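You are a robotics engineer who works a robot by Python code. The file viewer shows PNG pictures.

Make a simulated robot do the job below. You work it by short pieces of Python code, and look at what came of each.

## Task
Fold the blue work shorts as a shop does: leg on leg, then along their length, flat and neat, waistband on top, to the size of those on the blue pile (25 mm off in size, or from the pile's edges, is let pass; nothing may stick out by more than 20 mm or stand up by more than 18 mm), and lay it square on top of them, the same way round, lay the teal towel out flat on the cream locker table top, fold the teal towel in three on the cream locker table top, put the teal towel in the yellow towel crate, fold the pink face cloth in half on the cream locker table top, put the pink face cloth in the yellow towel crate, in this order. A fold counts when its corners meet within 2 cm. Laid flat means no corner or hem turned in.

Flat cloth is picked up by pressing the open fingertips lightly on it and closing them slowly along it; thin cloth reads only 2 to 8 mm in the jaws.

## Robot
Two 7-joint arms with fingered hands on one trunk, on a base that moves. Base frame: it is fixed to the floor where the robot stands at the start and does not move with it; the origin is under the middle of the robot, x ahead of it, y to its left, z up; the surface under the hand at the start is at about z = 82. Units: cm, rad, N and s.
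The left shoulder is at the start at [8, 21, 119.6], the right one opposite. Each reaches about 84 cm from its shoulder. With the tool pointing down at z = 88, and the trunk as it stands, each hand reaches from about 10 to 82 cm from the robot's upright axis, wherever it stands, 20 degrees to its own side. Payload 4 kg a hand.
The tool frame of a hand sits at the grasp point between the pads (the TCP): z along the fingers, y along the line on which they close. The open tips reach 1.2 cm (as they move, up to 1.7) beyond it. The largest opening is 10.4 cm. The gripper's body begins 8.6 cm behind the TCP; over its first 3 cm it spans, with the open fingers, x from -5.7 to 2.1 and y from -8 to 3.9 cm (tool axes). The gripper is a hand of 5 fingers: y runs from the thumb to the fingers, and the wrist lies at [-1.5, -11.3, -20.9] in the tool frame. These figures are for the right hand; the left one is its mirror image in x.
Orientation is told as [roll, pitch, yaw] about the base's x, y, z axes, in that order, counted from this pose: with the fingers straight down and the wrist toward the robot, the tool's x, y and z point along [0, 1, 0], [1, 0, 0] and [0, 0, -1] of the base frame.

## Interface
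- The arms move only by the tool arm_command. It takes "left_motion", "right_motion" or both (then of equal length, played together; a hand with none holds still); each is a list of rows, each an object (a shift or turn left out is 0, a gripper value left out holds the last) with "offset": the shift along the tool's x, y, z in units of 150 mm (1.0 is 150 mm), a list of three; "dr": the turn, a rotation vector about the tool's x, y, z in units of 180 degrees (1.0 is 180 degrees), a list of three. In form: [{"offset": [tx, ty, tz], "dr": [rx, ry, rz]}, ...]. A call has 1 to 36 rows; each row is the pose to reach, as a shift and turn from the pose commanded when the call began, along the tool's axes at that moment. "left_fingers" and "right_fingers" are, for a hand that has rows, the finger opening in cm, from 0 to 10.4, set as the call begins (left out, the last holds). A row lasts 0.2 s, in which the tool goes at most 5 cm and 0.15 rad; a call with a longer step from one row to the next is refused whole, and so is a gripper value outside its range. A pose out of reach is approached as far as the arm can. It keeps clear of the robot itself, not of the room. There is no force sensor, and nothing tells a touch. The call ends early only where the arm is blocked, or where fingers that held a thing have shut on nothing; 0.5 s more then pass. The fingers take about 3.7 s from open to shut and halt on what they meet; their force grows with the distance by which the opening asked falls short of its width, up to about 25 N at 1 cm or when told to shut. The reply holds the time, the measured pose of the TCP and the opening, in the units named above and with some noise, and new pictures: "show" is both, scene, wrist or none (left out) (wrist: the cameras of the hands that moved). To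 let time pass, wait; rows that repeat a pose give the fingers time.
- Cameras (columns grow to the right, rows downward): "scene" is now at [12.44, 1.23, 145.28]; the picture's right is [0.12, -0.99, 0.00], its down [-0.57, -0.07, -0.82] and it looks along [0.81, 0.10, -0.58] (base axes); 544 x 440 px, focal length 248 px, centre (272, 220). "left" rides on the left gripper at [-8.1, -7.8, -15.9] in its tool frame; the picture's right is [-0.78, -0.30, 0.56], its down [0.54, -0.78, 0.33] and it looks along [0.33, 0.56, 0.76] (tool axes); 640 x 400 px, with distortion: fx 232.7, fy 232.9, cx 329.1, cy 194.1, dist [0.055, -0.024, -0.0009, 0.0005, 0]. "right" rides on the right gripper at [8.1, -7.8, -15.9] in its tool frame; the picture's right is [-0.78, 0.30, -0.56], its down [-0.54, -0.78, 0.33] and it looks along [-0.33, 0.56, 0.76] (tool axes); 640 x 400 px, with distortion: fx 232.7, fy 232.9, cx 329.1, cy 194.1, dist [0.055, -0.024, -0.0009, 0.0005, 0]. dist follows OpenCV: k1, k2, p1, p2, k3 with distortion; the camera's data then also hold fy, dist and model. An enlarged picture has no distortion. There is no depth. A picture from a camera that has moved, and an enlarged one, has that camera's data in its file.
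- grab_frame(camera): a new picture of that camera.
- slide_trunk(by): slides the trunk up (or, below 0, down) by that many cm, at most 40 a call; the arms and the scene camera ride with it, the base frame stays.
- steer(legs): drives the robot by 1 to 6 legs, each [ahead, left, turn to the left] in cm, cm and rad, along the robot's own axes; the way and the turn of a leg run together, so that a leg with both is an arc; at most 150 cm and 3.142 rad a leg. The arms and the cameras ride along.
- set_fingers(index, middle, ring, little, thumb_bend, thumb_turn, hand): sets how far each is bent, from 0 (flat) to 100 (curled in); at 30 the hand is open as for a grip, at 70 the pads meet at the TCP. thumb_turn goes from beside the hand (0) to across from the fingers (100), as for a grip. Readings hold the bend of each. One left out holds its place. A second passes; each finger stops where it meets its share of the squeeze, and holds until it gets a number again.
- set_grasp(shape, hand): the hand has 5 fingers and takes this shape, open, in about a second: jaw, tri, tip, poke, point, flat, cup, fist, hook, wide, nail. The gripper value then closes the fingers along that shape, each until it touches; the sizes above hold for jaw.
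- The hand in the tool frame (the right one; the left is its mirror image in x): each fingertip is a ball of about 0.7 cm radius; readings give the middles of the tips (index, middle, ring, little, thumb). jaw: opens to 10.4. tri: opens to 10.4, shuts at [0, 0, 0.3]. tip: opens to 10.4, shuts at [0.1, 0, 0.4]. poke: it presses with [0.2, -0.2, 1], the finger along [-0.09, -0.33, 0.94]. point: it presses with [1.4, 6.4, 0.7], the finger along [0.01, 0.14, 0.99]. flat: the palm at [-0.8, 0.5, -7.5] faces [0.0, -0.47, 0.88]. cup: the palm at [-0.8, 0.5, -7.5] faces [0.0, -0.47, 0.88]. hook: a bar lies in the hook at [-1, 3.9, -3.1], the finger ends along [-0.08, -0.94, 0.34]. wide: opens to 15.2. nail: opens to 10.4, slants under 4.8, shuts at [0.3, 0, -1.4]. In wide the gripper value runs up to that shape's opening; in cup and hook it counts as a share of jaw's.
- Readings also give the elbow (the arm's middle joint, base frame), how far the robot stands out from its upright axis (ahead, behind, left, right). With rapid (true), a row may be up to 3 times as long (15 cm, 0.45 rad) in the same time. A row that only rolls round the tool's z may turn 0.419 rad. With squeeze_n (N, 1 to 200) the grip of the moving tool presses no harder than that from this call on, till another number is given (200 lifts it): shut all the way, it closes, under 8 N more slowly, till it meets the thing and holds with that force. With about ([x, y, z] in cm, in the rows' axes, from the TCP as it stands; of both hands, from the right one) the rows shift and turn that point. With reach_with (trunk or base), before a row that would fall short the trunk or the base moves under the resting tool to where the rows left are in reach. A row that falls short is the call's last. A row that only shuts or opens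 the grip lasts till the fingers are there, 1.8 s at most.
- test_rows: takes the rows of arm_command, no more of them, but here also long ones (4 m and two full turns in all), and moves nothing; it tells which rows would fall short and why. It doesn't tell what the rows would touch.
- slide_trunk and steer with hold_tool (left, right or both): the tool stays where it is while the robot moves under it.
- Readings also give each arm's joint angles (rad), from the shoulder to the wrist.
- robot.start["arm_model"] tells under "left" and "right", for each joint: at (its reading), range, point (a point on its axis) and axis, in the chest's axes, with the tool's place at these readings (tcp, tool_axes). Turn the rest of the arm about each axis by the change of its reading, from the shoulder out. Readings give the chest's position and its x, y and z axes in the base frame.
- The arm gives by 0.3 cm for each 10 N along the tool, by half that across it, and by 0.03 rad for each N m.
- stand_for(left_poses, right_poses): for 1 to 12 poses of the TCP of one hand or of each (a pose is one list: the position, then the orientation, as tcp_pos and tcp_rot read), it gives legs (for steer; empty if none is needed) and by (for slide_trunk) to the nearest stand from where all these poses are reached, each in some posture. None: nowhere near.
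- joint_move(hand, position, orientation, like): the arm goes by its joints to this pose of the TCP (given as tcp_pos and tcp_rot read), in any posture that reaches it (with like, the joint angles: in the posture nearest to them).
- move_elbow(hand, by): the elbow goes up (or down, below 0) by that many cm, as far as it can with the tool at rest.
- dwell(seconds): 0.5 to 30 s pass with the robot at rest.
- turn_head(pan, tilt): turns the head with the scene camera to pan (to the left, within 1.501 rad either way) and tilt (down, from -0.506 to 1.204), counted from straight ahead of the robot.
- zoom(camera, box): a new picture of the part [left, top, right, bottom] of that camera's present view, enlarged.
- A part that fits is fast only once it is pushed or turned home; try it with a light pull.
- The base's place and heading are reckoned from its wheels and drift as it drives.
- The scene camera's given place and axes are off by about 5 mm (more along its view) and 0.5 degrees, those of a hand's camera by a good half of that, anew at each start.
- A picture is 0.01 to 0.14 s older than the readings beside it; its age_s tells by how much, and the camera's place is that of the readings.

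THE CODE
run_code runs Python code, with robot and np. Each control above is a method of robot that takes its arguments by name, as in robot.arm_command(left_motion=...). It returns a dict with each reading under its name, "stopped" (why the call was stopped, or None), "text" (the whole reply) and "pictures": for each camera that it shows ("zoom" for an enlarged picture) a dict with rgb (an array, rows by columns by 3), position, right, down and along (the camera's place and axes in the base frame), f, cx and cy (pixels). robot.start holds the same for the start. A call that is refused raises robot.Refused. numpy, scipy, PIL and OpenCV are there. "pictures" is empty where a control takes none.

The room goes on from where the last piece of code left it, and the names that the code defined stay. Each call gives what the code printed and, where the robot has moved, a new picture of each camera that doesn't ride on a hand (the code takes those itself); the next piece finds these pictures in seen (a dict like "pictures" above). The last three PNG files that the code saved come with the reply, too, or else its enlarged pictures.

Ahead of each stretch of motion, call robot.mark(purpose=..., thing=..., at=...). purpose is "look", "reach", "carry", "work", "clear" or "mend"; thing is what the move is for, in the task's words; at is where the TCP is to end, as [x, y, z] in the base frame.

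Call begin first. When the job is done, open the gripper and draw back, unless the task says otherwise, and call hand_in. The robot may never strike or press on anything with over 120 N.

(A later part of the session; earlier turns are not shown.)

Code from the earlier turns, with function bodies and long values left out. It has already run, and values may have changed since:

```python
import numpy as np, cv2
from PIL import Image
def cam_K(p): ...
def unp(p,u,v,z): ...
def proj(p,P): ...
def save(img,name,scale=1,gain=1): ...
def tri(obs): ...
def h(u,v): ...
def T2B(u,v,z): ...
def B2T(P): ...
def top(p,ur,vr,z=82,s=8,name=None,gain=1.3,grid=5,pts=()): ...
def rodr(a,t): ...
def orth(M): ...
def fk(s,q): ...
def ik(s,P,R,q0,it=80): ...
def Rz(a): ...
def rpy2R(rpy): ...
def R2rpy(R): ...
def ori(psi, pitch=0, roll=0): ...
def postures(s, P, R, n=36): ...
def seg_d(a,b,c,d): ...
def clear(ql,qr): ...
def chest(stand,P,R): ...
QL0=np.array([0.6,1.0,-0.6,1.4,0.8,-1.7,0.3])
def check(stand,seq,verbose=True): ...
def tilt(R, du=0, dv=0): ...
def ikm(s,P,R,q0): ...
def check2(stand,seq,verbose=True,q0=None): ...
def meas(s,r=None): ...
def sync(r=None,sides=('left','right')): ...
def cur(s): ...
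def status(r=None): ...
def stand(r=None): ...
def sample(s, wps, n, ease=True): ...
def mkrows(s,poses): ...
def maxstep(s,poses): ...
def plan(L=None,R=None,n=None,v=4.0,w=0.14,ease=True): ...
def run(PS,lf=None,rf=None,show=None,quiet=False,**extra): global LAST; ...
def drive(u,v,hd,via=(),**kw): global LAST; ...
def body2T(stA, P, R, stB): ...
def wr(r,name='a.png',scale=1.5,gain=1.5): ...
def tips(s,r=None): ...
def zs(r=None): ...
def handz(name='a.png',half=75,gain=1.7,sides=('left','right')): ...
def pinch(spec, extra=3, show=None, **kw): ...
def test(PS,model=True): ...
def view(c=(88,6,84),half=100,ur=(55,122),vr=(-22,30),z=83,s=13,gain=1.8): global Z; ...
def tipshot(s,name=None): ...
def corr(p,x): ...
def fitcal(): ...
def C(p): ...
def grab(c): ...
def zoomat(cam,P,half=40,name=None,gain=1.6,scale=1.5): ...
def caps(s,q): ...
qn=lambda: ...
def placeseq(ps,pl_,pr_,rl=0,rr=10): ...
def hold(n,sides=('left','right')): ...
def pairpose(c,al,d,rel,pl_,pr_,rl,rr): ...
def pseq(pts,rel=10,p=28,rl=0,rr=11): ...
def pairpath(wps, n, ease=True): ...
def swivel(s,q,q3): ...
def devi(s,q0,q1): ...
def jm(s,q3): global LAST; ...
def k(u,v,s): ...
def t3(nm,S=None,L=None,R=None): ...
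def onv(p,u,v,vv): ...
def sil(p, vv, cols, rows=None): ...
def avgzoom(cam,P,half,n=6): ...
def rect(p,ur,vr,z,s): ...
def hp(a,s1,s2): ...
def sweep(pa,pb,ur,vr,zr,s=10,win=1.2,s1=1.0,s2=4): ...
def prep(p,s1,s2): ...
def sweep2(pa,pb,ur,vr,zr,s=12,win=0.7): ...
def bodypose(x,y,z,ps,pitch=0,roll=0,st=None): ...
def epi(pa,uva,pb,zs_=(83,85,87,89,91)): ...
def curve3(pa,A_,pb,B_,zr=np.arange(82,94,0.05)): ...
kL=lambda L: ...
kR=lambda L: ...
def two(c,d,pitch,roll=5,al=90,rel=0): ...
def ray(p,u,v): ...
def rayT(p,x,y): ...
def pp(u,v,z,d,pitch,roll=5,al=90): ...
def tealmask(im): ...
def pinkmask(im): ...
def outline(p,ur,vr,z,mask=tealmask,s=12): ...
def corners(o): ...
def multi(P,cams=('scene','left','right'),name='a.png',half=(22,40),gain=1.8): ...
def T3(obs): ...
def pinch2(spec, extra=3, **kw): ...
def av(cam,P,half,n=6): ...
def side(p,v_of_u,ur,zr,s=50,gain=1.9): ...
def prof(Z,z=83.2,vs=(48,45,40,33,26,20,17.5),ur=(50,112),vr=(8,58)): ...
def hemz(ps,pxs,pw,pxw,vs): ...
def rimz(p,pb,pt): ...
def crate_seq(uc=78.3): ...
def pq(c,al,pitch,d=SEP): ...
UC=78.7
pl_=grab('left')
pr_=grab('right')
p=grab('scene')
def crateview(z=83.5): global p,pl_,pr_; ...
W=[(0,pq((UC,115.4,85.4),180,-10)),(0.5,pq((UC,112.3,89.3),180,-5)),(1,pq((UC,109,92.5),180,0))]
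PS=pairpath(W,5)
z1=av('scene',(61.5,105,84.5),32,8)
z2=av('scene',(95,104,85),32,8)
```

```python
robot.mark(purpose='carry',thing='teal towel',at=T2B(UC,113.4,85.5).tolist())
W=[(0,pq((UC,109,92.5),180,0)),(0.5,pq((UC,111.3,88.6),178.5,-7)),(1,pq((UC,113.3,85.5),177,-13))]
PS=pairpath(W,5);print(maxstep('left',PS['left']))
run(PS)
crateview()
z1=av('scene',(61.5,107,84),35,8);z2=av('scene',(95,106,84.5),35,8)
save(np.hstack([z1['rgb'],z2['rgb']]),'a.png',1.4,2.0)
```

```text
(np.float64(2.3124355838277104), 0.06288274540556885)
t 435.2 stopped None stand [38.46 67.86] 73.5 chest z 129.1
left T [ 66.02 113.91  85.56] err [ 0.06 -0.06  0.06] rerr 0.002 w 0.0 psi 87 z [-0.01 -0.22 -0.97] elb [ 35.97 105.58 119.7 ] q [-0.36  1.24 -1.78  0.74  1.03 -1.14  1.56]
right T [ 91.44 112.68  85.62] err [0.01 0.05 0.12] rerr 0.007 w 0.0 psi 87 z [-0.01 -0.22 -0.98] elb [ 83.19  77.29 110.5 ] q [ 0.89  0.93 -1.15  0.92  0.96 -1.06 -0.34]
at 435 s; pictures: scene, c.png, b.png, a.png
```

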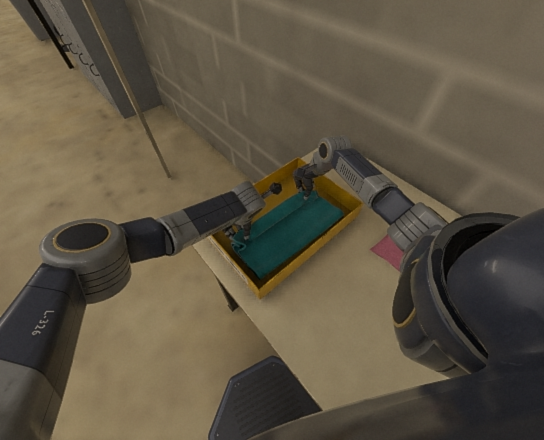

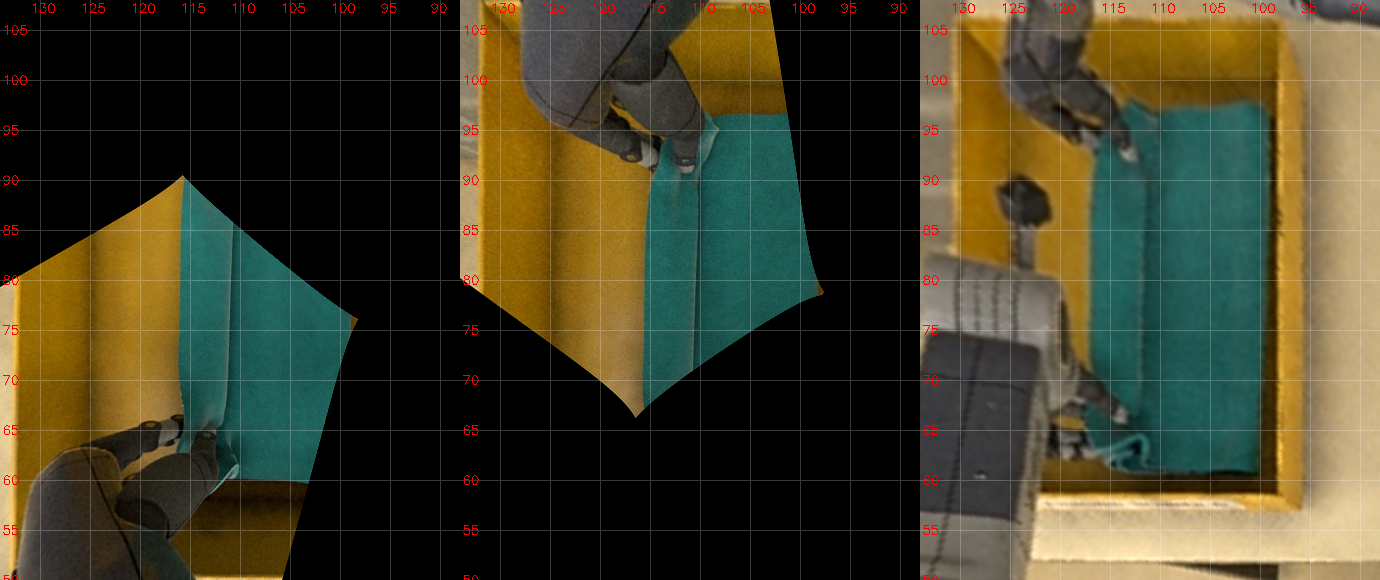

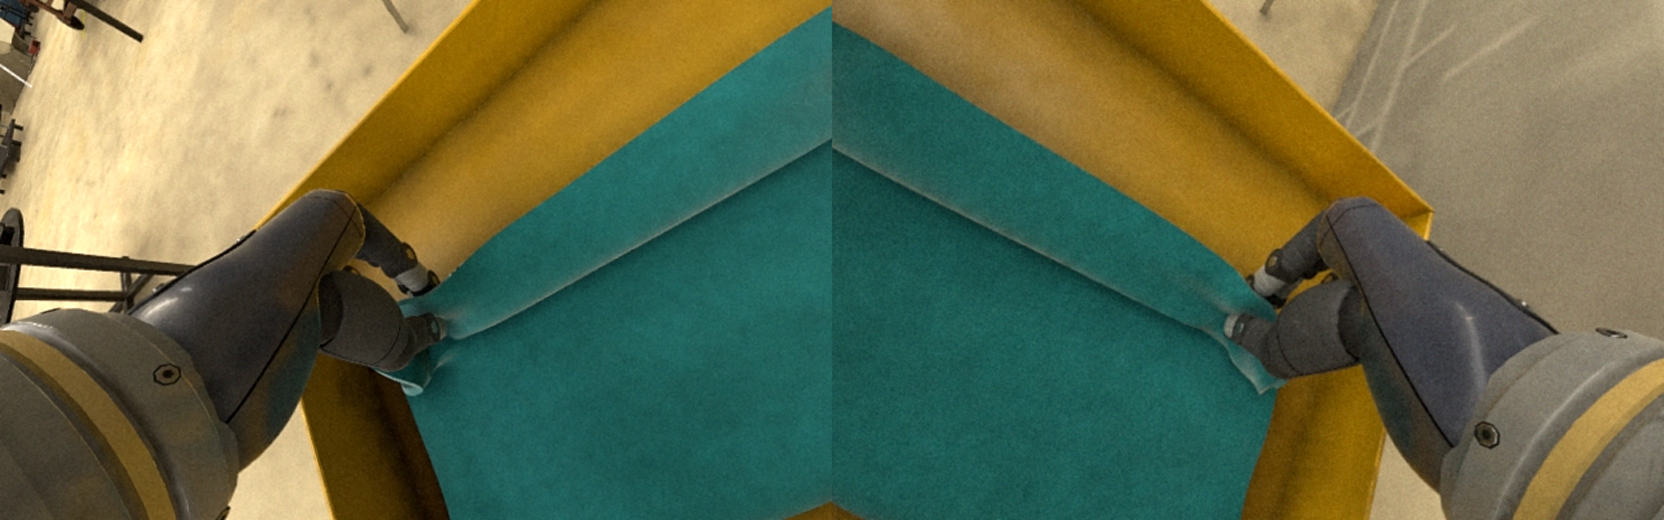

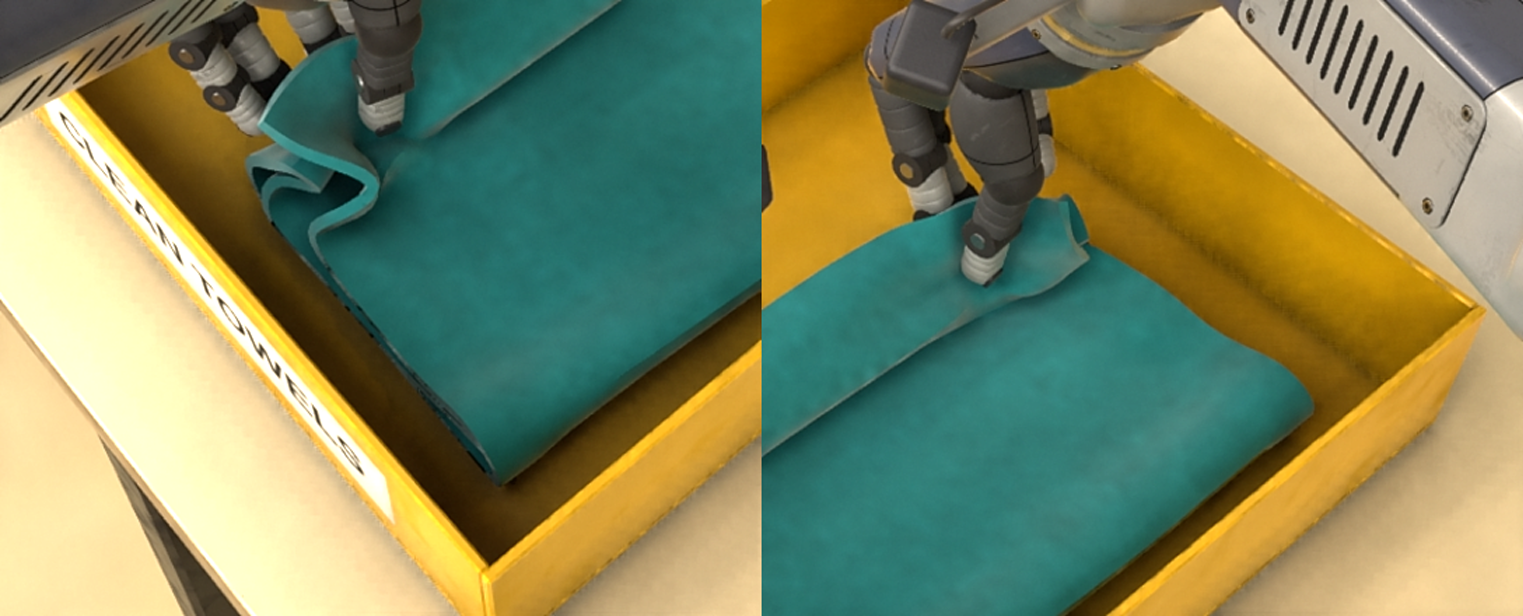

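```python
W=[(0,pq((UC,113.3,85.5),177,-13)),(1,pq((UC,114.55,85.3),177,-14))]
PS=pairpath(W,3)
run(PS)
crateview()
z1=av('scene',(61.5,107,84),35,8);z2=av('scene',(95,106,84.5),35,8)
save(np.hstack([z1['rgb'],z2['rgb']]),'a.png',1.4,2.0)
```

```text
t 436.2 stopped None stand [38.46 67.86] 73.5 chest z 129.09
left T [ 66.02 115.12  85.3 ] err [ 0.05 -0.1   0.  ] rerr 0.002 w 0.0 psi 87 z [-0.01 -0.24 -0.97] elb [ 36.16 105.33 119.4 ] q [-0.37  1.23 -1.75  0.67  1.06 -1.12  1.49]
right T [ 91.44 113.84  85.39] err [ 0.01 -0.04  0.09] rerr 0.007 w 0.0 psi 87 z [-0.02 -0.24 -0.97] elb [ 83.13  78.96 111.2 ] q [ 0.82  0.96 -1.13  0.84  0.98 -1.05 -0.35]
at 436 s; pictures: scene, c.png, b.png, a.png
```

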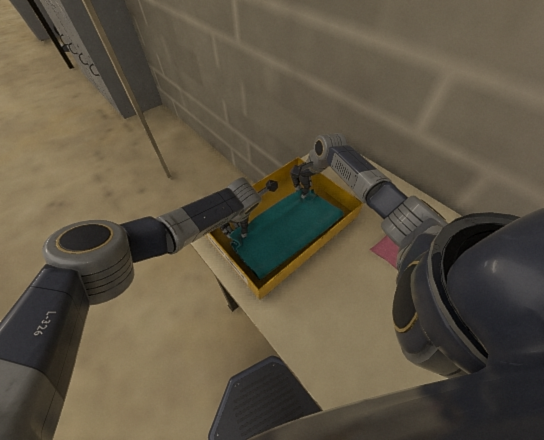

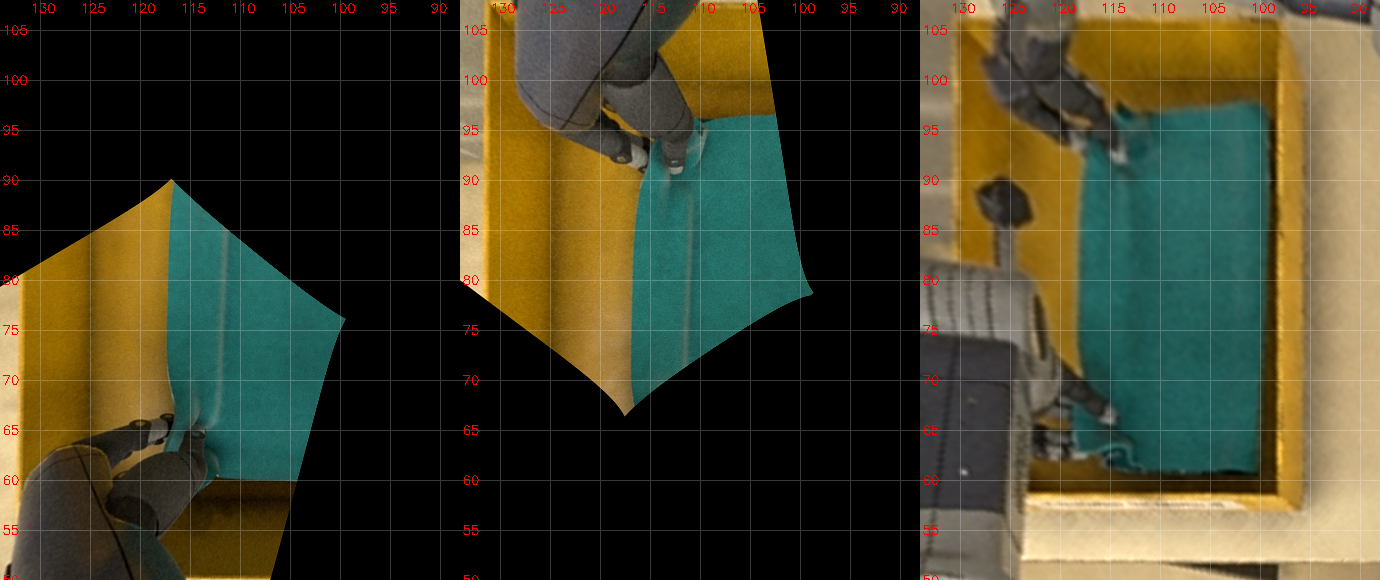

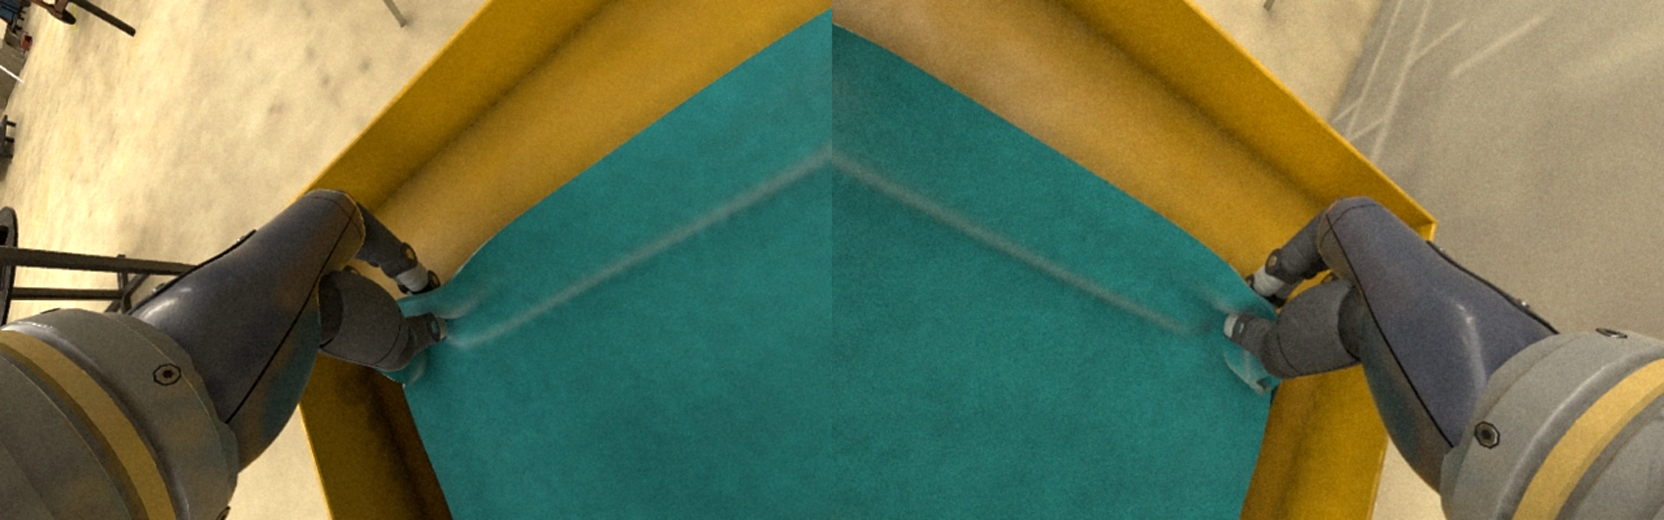

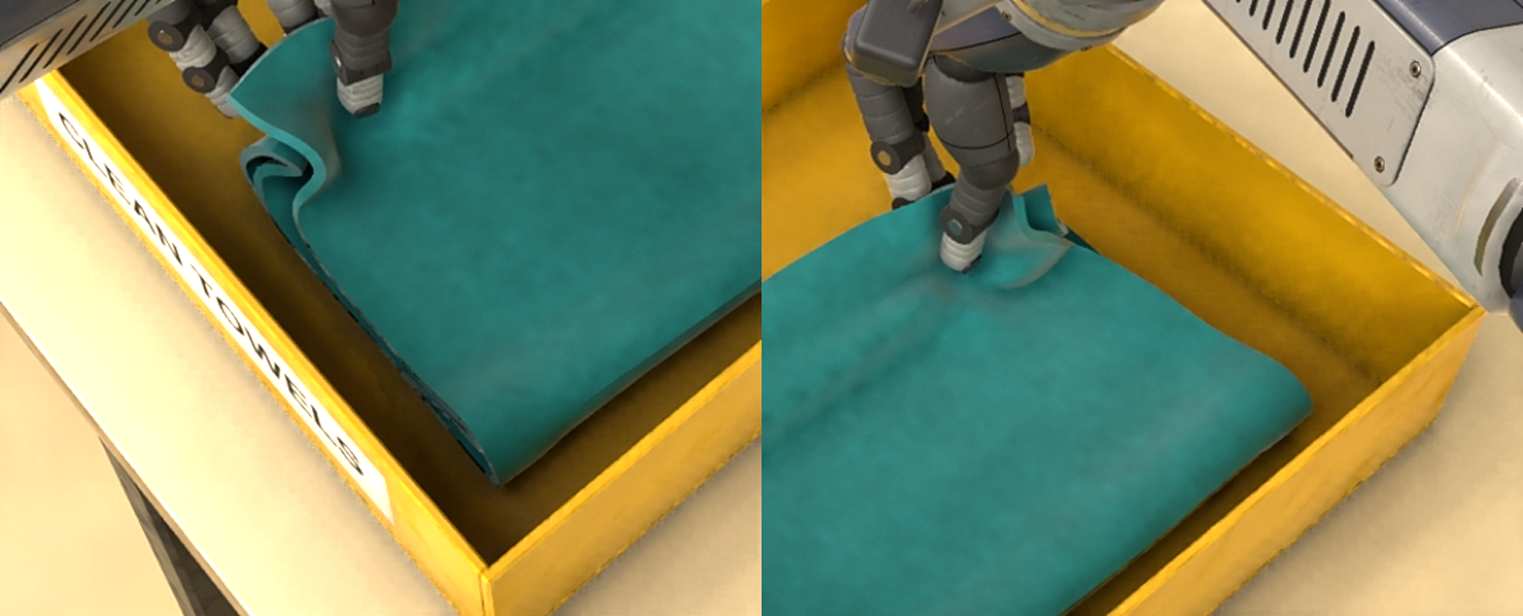

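```python
robot.mark(purpose='clear',thing='teal towel',at=T2B(UC,117,85.4).tolist())
W=[(0,pq((UC,114.55,85.3),177,-14)),(0.2,pq((UC,114.6,85.3),177,-14)),(1,pq((UC,117.0,85.4),177,-8))]
PS=pairpath(W,10,ease=False)
run(PS,lf=4.5,rf=4.5)
crateview()
z1=av('scene',(61.5,110,84),35,8);z2=av('scene',(95,109,84.5),35,8)
save(np.hstack([z1['rgb'],z2['rgb']]),'a.png',1.4,2.0)
```

```text
t 439.6 stopped None stand [38.46 67.86] 73.5 chest z 129.09
left T [ 66.05 117.63  85.37] err [ 0.08 -0.04 -0.03] rerr 0.003 w 4.49 psi 87 z [-0.   -0.14 -0.99] elb [ 36.29 105.27 119.5 ] q [-0.38  1.23 -1.79  0.65  0.97 -1.09  1.55]
right T [ 91.49 116.31  85.39] err [ 0.06 -0.02 -0.01] rerr 0.006 w 4.6 psi 87 z [-0.01 -0.14 -0.99] elb [ 82.55  79.39 110.7 ] q [ 0.8   0.94 -1.09  0.81  1.   -0.96 -0.4 ]
at 440 s; pictures: scene, c.png, b.png, a.png
```

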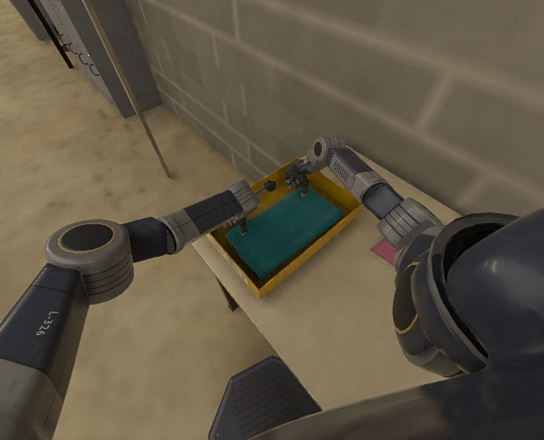

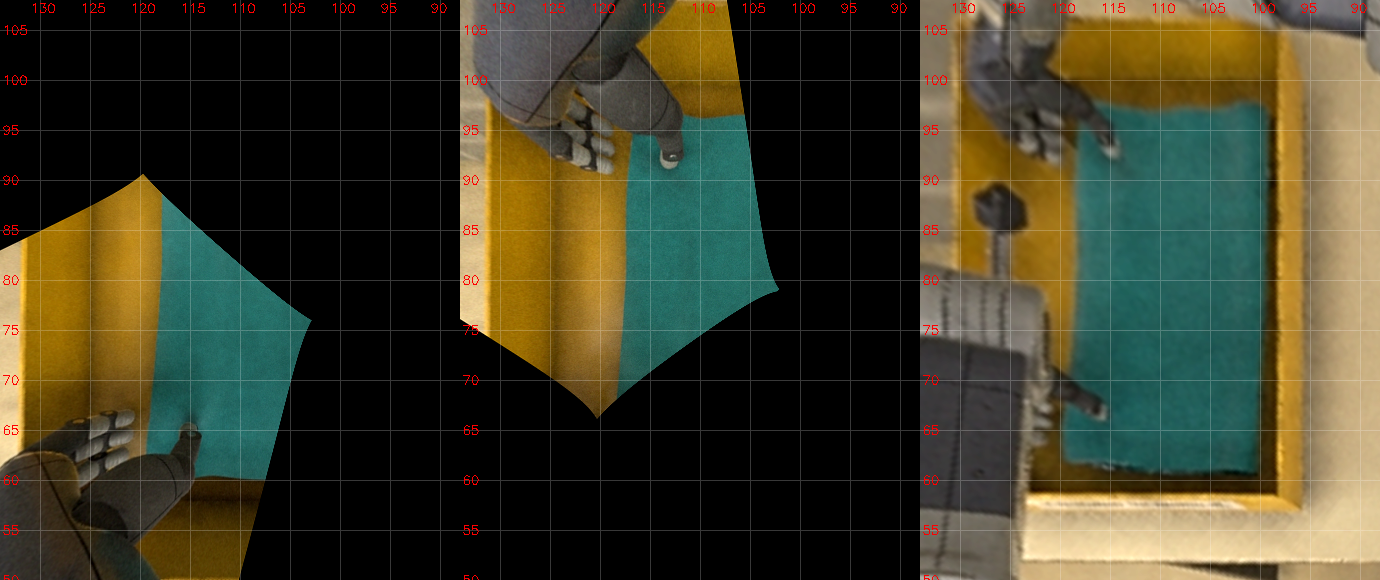

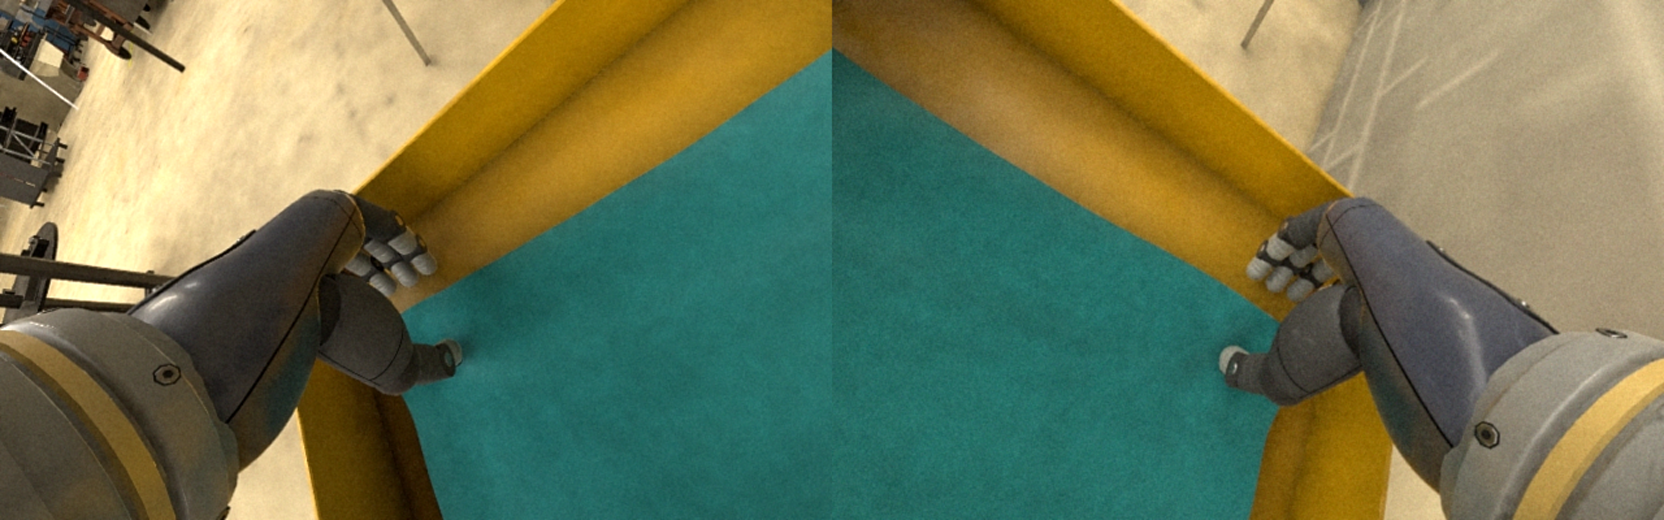

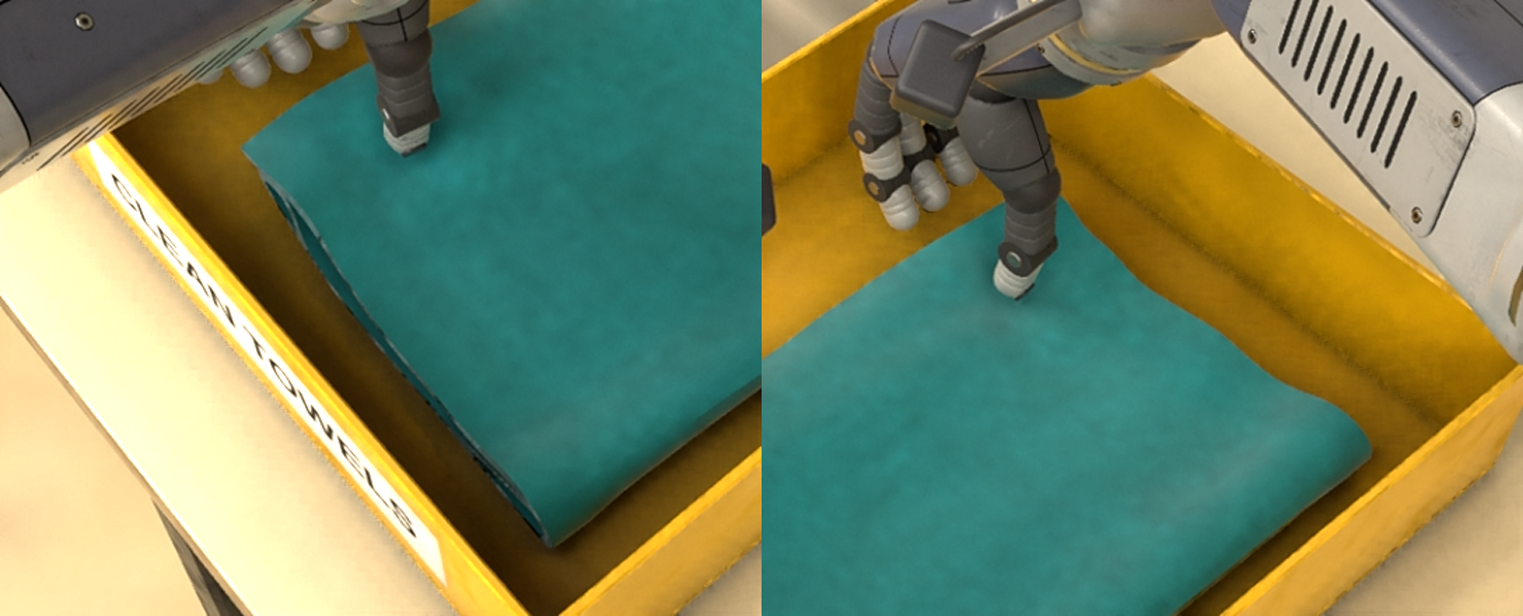

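```python
robot.mark(purpose='clear',thing='teal towel',at=T2B(UC,110,99).tolist())
W=[(0,pq((UC,117.0,85.4),177,-8)),(0.4,pq((UC,116.3,91),177,-4)),(1,pq((UC-1,110,99),175,6))]
PS=pairpath(W,7);print(maxstep('left',PS['left']))
run(PS)
crateview()
z1=av('scene',(61.5,109,83.5),33,8);z2=av('scene',(95,108,84),33,8)
save(np.hstack([z1['rgb'],z2['rgb']]),'a.png',1.4,2.0)
```

```text
(np.float64(3.023738089643773), 0.053331266009915716)
t 441.4 stopped None stand [38.46 67.86] 73.5 chest z 129.08
left T [ 64.96 111.06  99.05] err [-0.04 -0.06  0.05] rerr 0.005 w 4.49 psi 85 z [ 0.01  0.1  -0.99] elb [ 35.07 107.81 127.4 ] q [-0.29  1.5  -1.85  1.28  0.84 -1.49  1.92]
right T [ 90.42 108.84  99.05] err [ 0.02 -0.05  0.05] rerr 0.004 w 4.6 psi 85 z [ 0.01  0.11 -0.99] elb [ 82.47  68.   108.4 ] q [ 1.29  0.84 -1.12  1.54  0.96 -1.15 -0.26]
at 441 s; pictures: scene, c.png, b.png, a.png
```

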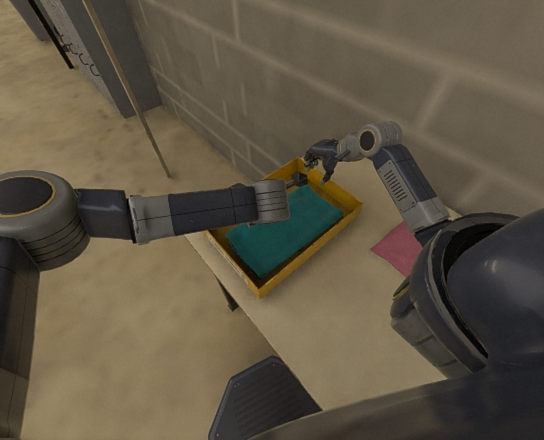

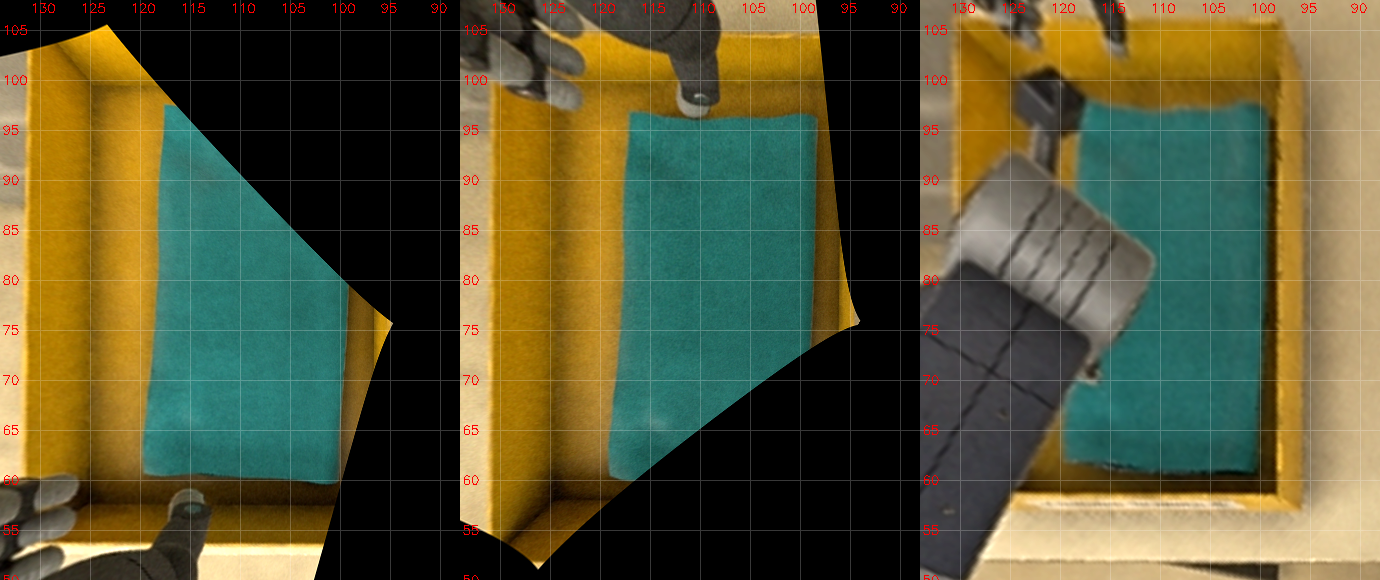

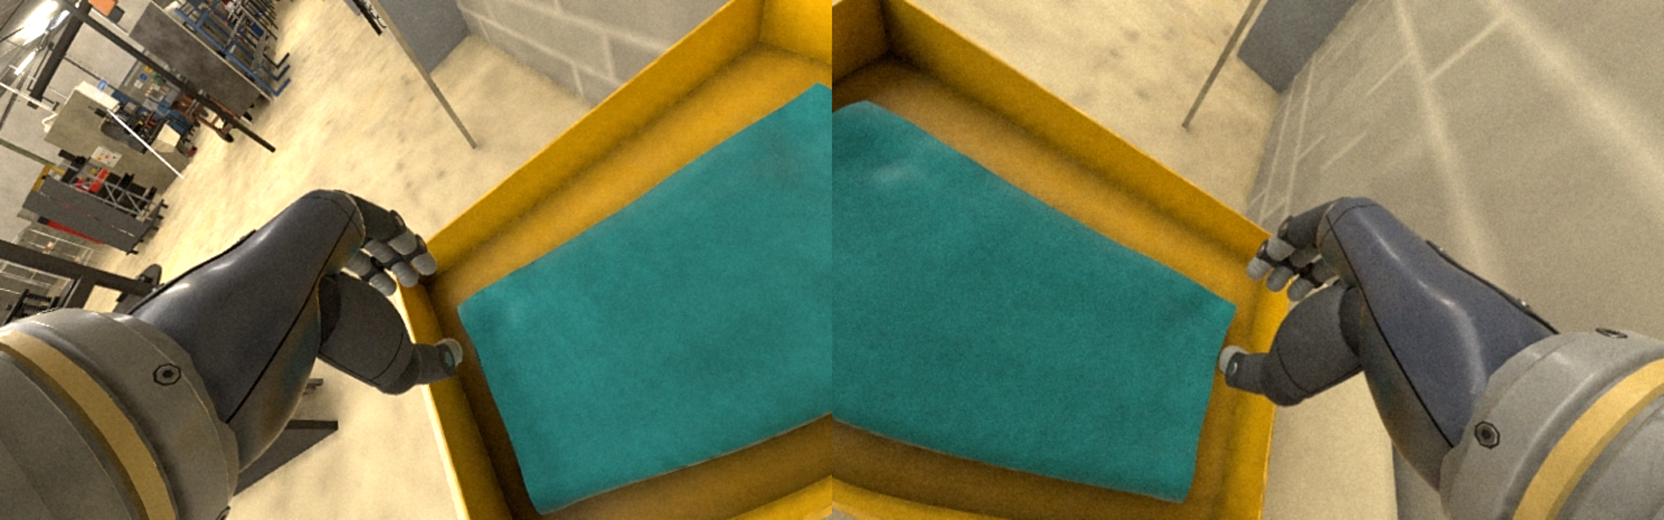

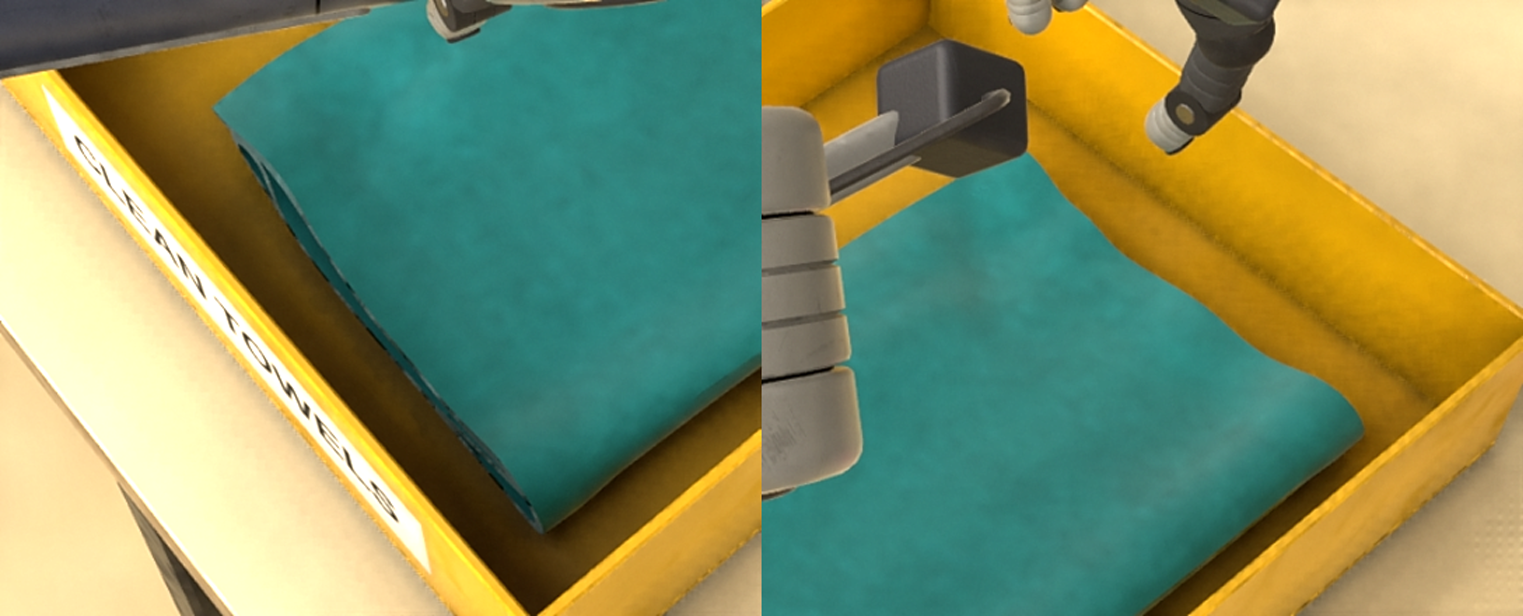

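```python
z1=av('scene',(61,116,83.5),12,12);z2=av('scene',(60.5,103,83.5),12,12)
save(np.hstack([z1['rgb'],z2['rgb']]),'a.png',1.4,2.8)
for u0 in (42,44,45):
  for ch in (116,119,122):
    seq=[two((119.3,72.5,83.2),21.5,2),two((115,72.5,91),21.5,15),two((107,72.5,96),21.5,28),two((99,72.5,91),21.5,38),two((95,72.5,85),21.5,42)]
    o=check2((u0,72.5,0,ch),seq,False)
    ql,_=ikm('left',*chest((u0,72.5,0,ch),*seq[0][0]),QL0.copy())
    print(u0,ch,o.max(0)[:2].round(2),o[:,2].min().round(1),ql.round(2))
```

```text
42 116 [0.02 0.05] 2.4 [-0.05  1.28 -0.68  0.2   0.59 -0.75  0.24]
42 119 [0.08 0.1 ] 2.4 [-0.11  1.29 -0.65  0.03  0.63 -0.64  0.17]
42 122 [0.84 0.86] 2.4 [-0.11  1.24 -0.66  0.03  0.63 -0.57  0.17]
44 116 [0.03 0.03] 2.4 [ 0.04  1.16 -0.72  0.48  0.52 -0.86  0.35]
44 119 [0.04 0.05] 2.4 [ 0.01  1.15 -0.72  0.39  0.53 -0.78  0.33]
44 122 [0.05 0.04] 2.4 [-0.03  1.14 -0.71  0.27  0.55 -0.68  0.29]
45 116 [0.03 0.01] 2.4 [ 0.07  1.12 -0.73  0.58  0.5  -0.9   0.38]
45 119 [0.02 0.03] 2.4 [ 0.05  1.1  -0.73  0.5   0.5  -0.82  0.37]
45 122 [0.05 0.02] 2.4 [ 0.01  1.09 -0.73  0.4   0.51 -0.73  0.35]
at 441 s; pictures: a.png
```

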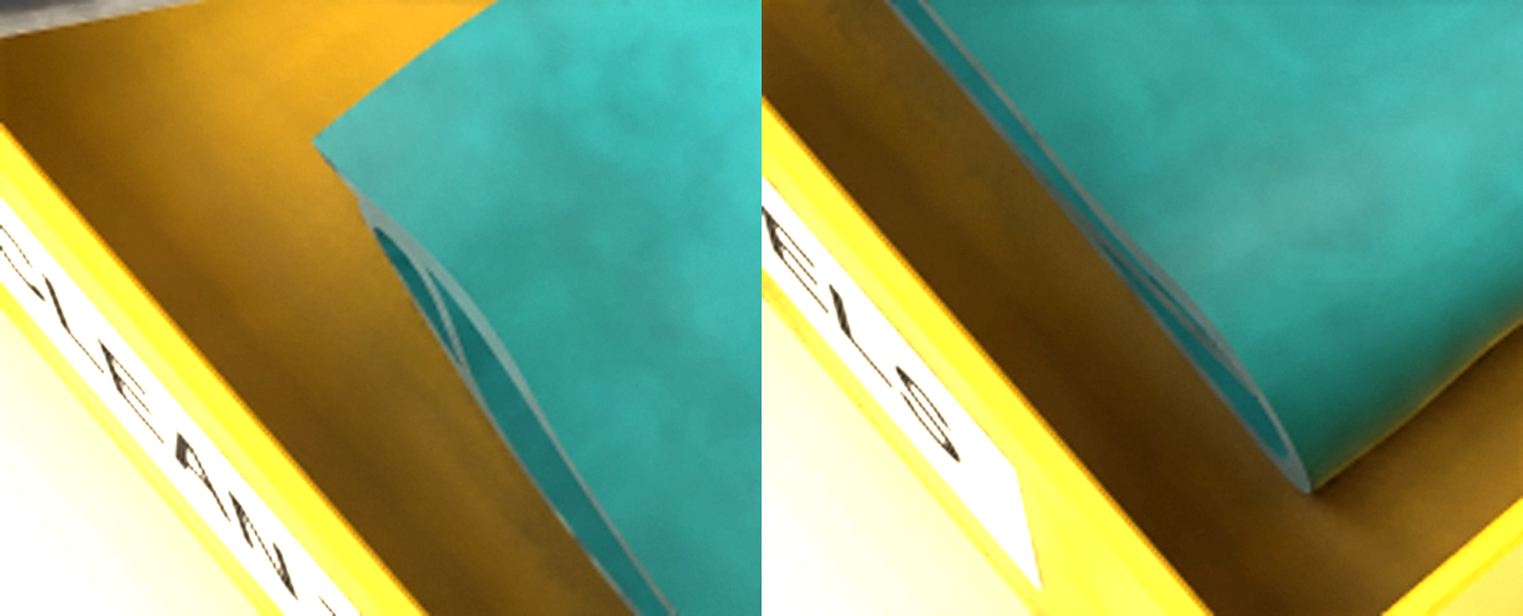

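```python
robot.mark(purpose='reach',thing='pink face cloth',at=T2B(119.3,72.5,83.2).tolist())
drive(44.5,72.5,0,via=[(39,70.5,35)])
r=robot.turn_head(pan=0.0,tilt=0.85);LAST=r
p=grab('scene');save(p['rgb'],'a.png',2,1.5)
Z=zoomat('scene',(107,72.5,82.3),85,'b.png',1.6,2)
top(Z,(85,132),(50,100),z=82.3,s=16,name='c.png',gain=1.6)
o=outline(Z,(85,128),(52,93),82.35,mask=pinkmask);print(corners(o))
```

```text
legs [[ 2.5   1.13 -0.67]
 [ 5.94  0.26 -0.61]]
t 445.7 stopped None stand [44.31 72.5 ] 0.3 chest z 129.08
left T [93.13 59.37 98.99] err [0. 0. 0.] rerr 0.0 w 4.49 psi 12 z [ 0.1   0.02 -0.99] elb [ 81.45  86.96 127.4 ] q [-0.29  1.5  -1.85  1.28  0.85 -1.5   1.92]
right T [98.24 34.4  99.01] err [0. 0. 0.] rerr 0.0 w 4.6 psi 12 z [ 0.1   0.02 -0.99] elb [ 56.79  30.41 108.4 ] q [ 1.29  0.84 -1.12  1.54  0.96 -1.15 -0.26]
{'FL': array([105.29,  85.12]), 'FR': array([100.88,  59.29]), 'NL': array([92.54, 85.54]), 'NR': array([92.38, 59.79])}
at 447 s; pictures: scene, a.png, b.png, c.png
```

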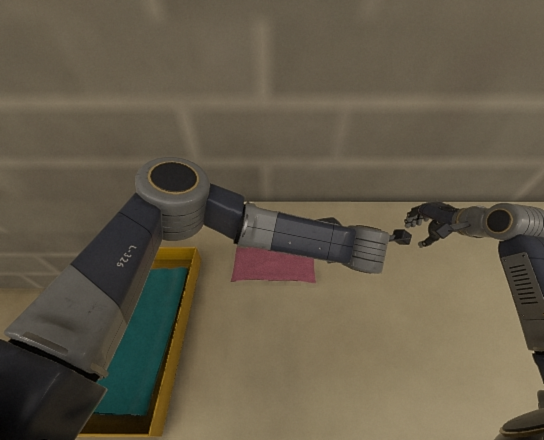

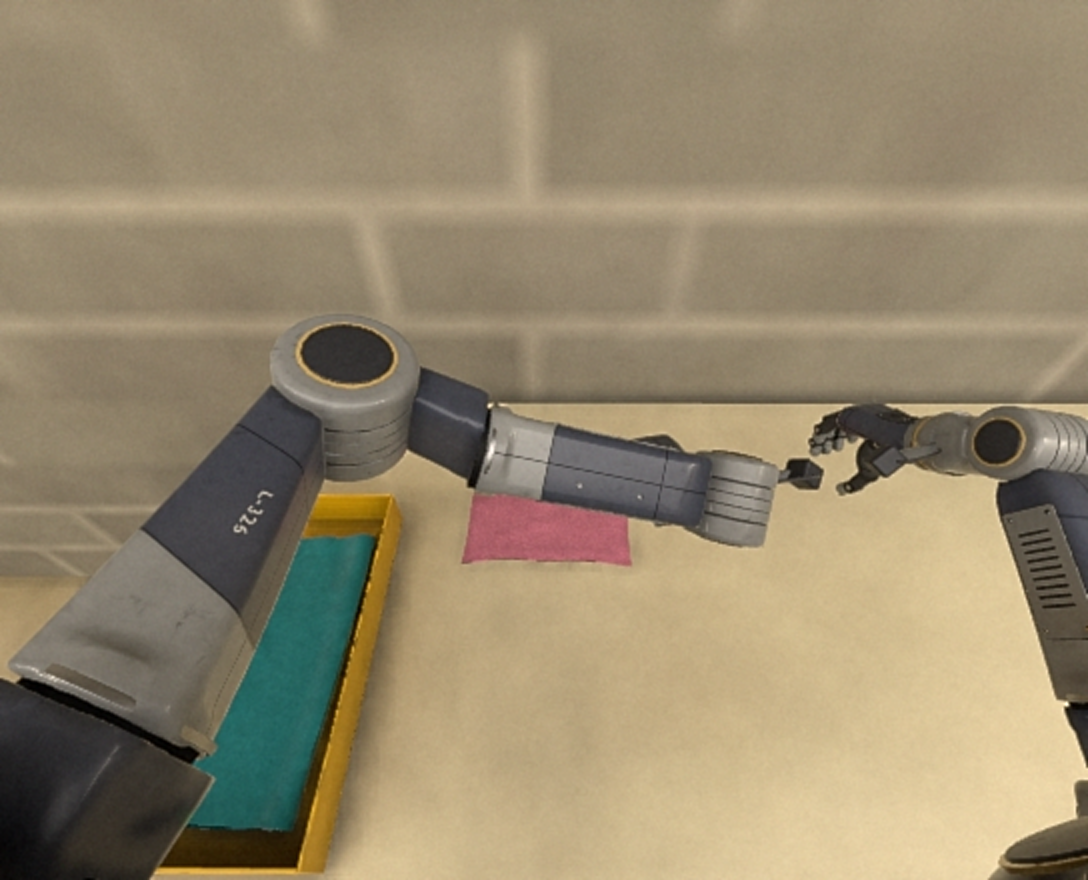

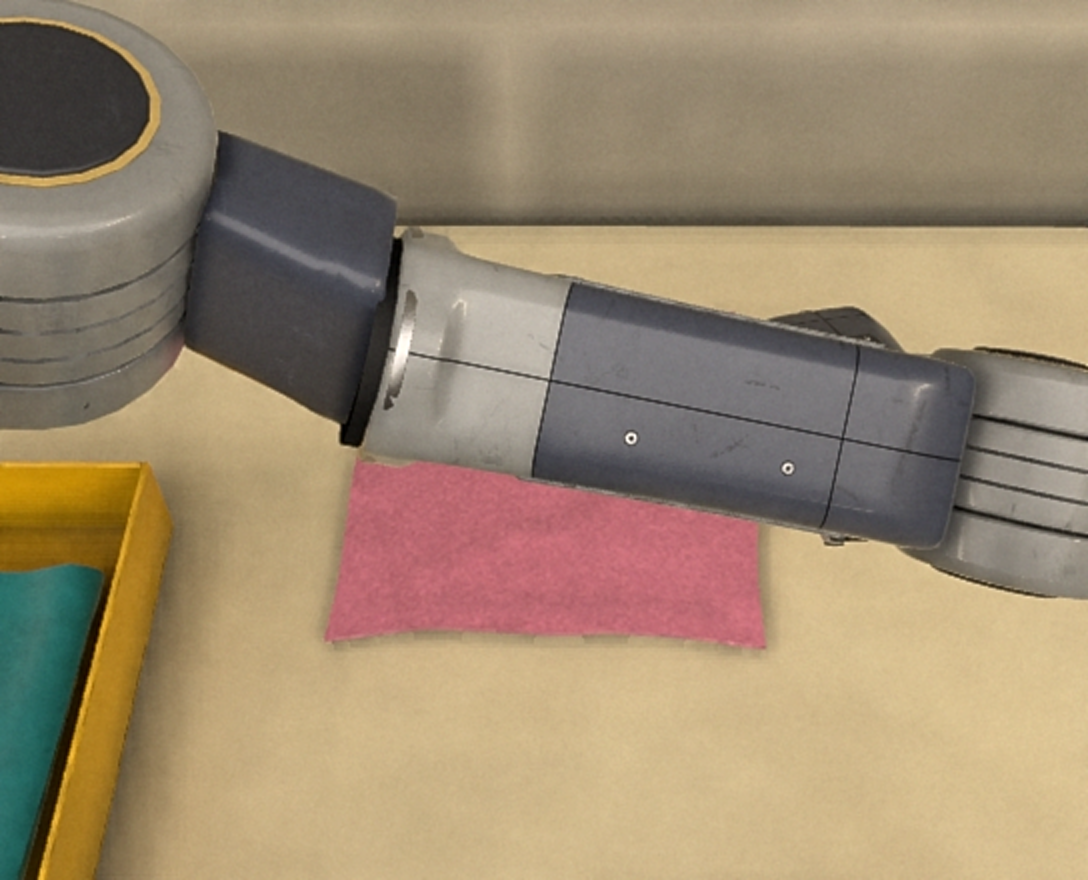

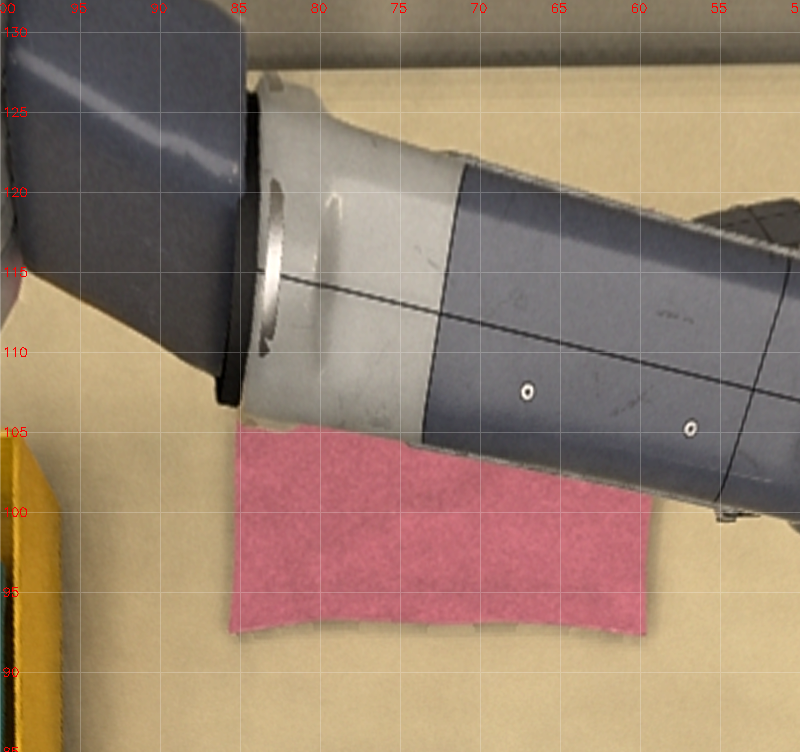

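```python
(PL,RL),(PR,RR)=two((112,72.3,101),22.5,6)
PS=plan(L=[(0.5,(101,74,101),None),(1,PL,RL)],R=[(0.5,(104,49,101),None),(1,PR,RR)],v=4.2)
ok=test(PS)
if ok:
    run(PS)
    r=robot.slide_trunk(by=-10);LAST=r;sync();status()
    def pinkview(z=82.35):
        global Z,pl_,pr_
        pl_=grab('left');pr_=grab('right');Z=zoomat('scene',(105,72.5,84),95,'a.png',1.6,2)
        ims=[top(q,(85,130),(53,92),z=z,s=13,name='c.png',gain=1.6) for q in(pl_,pr_,Z)]
        Image.fromarray(np.hstack(ims)).save('c.png')
        save(np.hstack([pl_['rgb'],pr_['rgb']]),'b.png',1.3,1.6)
    pinkview()
```

```text
n [10, 10] [array([4.16, 0.06]), array([4.09, 0.06])] every row is in reach
model err 0.0 0.0 min clr 3.2 at 4
t 450.1 stopped None stand [44.32 72.51] 0.3 chest z 129.09
left T [112.02  83.59 100.94] err [ 0.02  0.04 -0.06] rerr 0.004 w 4.49 psi 0 z [ 0.11 -0.09 -0.99] elb [ 78.58 108.13 129.3 ] q [ 0.43  1.56 -1.88  1.2   1.01 -0.75  1.16]
right T [111.97  61.1  101.04] err [-0.03  0.05  0.04] rerr 0.004 w 4.6 psi 0 z [ 0.1   0.08 -0.99] elb [ 74.96  40.49 112.7 ] q [ 0.4   1.03 -1.05  1.22  0.5  -1.13  0.66]
t 451.9 stopped None stand [44.32 72.51] 0.3 chest z 119.18
left T [111.97  83.59  91.08] err [0. 0. 0.] rerr 0.0 w 4.49 psi 0 z [ 0.11 -0.09 -0.99] elb [ 78.62 108.03 119.5 ] q [ 0.43  1.56 -1.88  1.2   1.01 -0.74  1.16]
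right T [111.93  61.11  91.08] err [0. 0. 0.] rerr 0.0 w 4.6 psi 0 z [ 0.1   0.08 -0.99] elb [ 74.99  40.4  102.9 ] q [ 0.4   1.03 -1.05  1.22  0.5  -1.13  0.66]
at 452 s; pictures: scene, a.png, c.png, b.png
```

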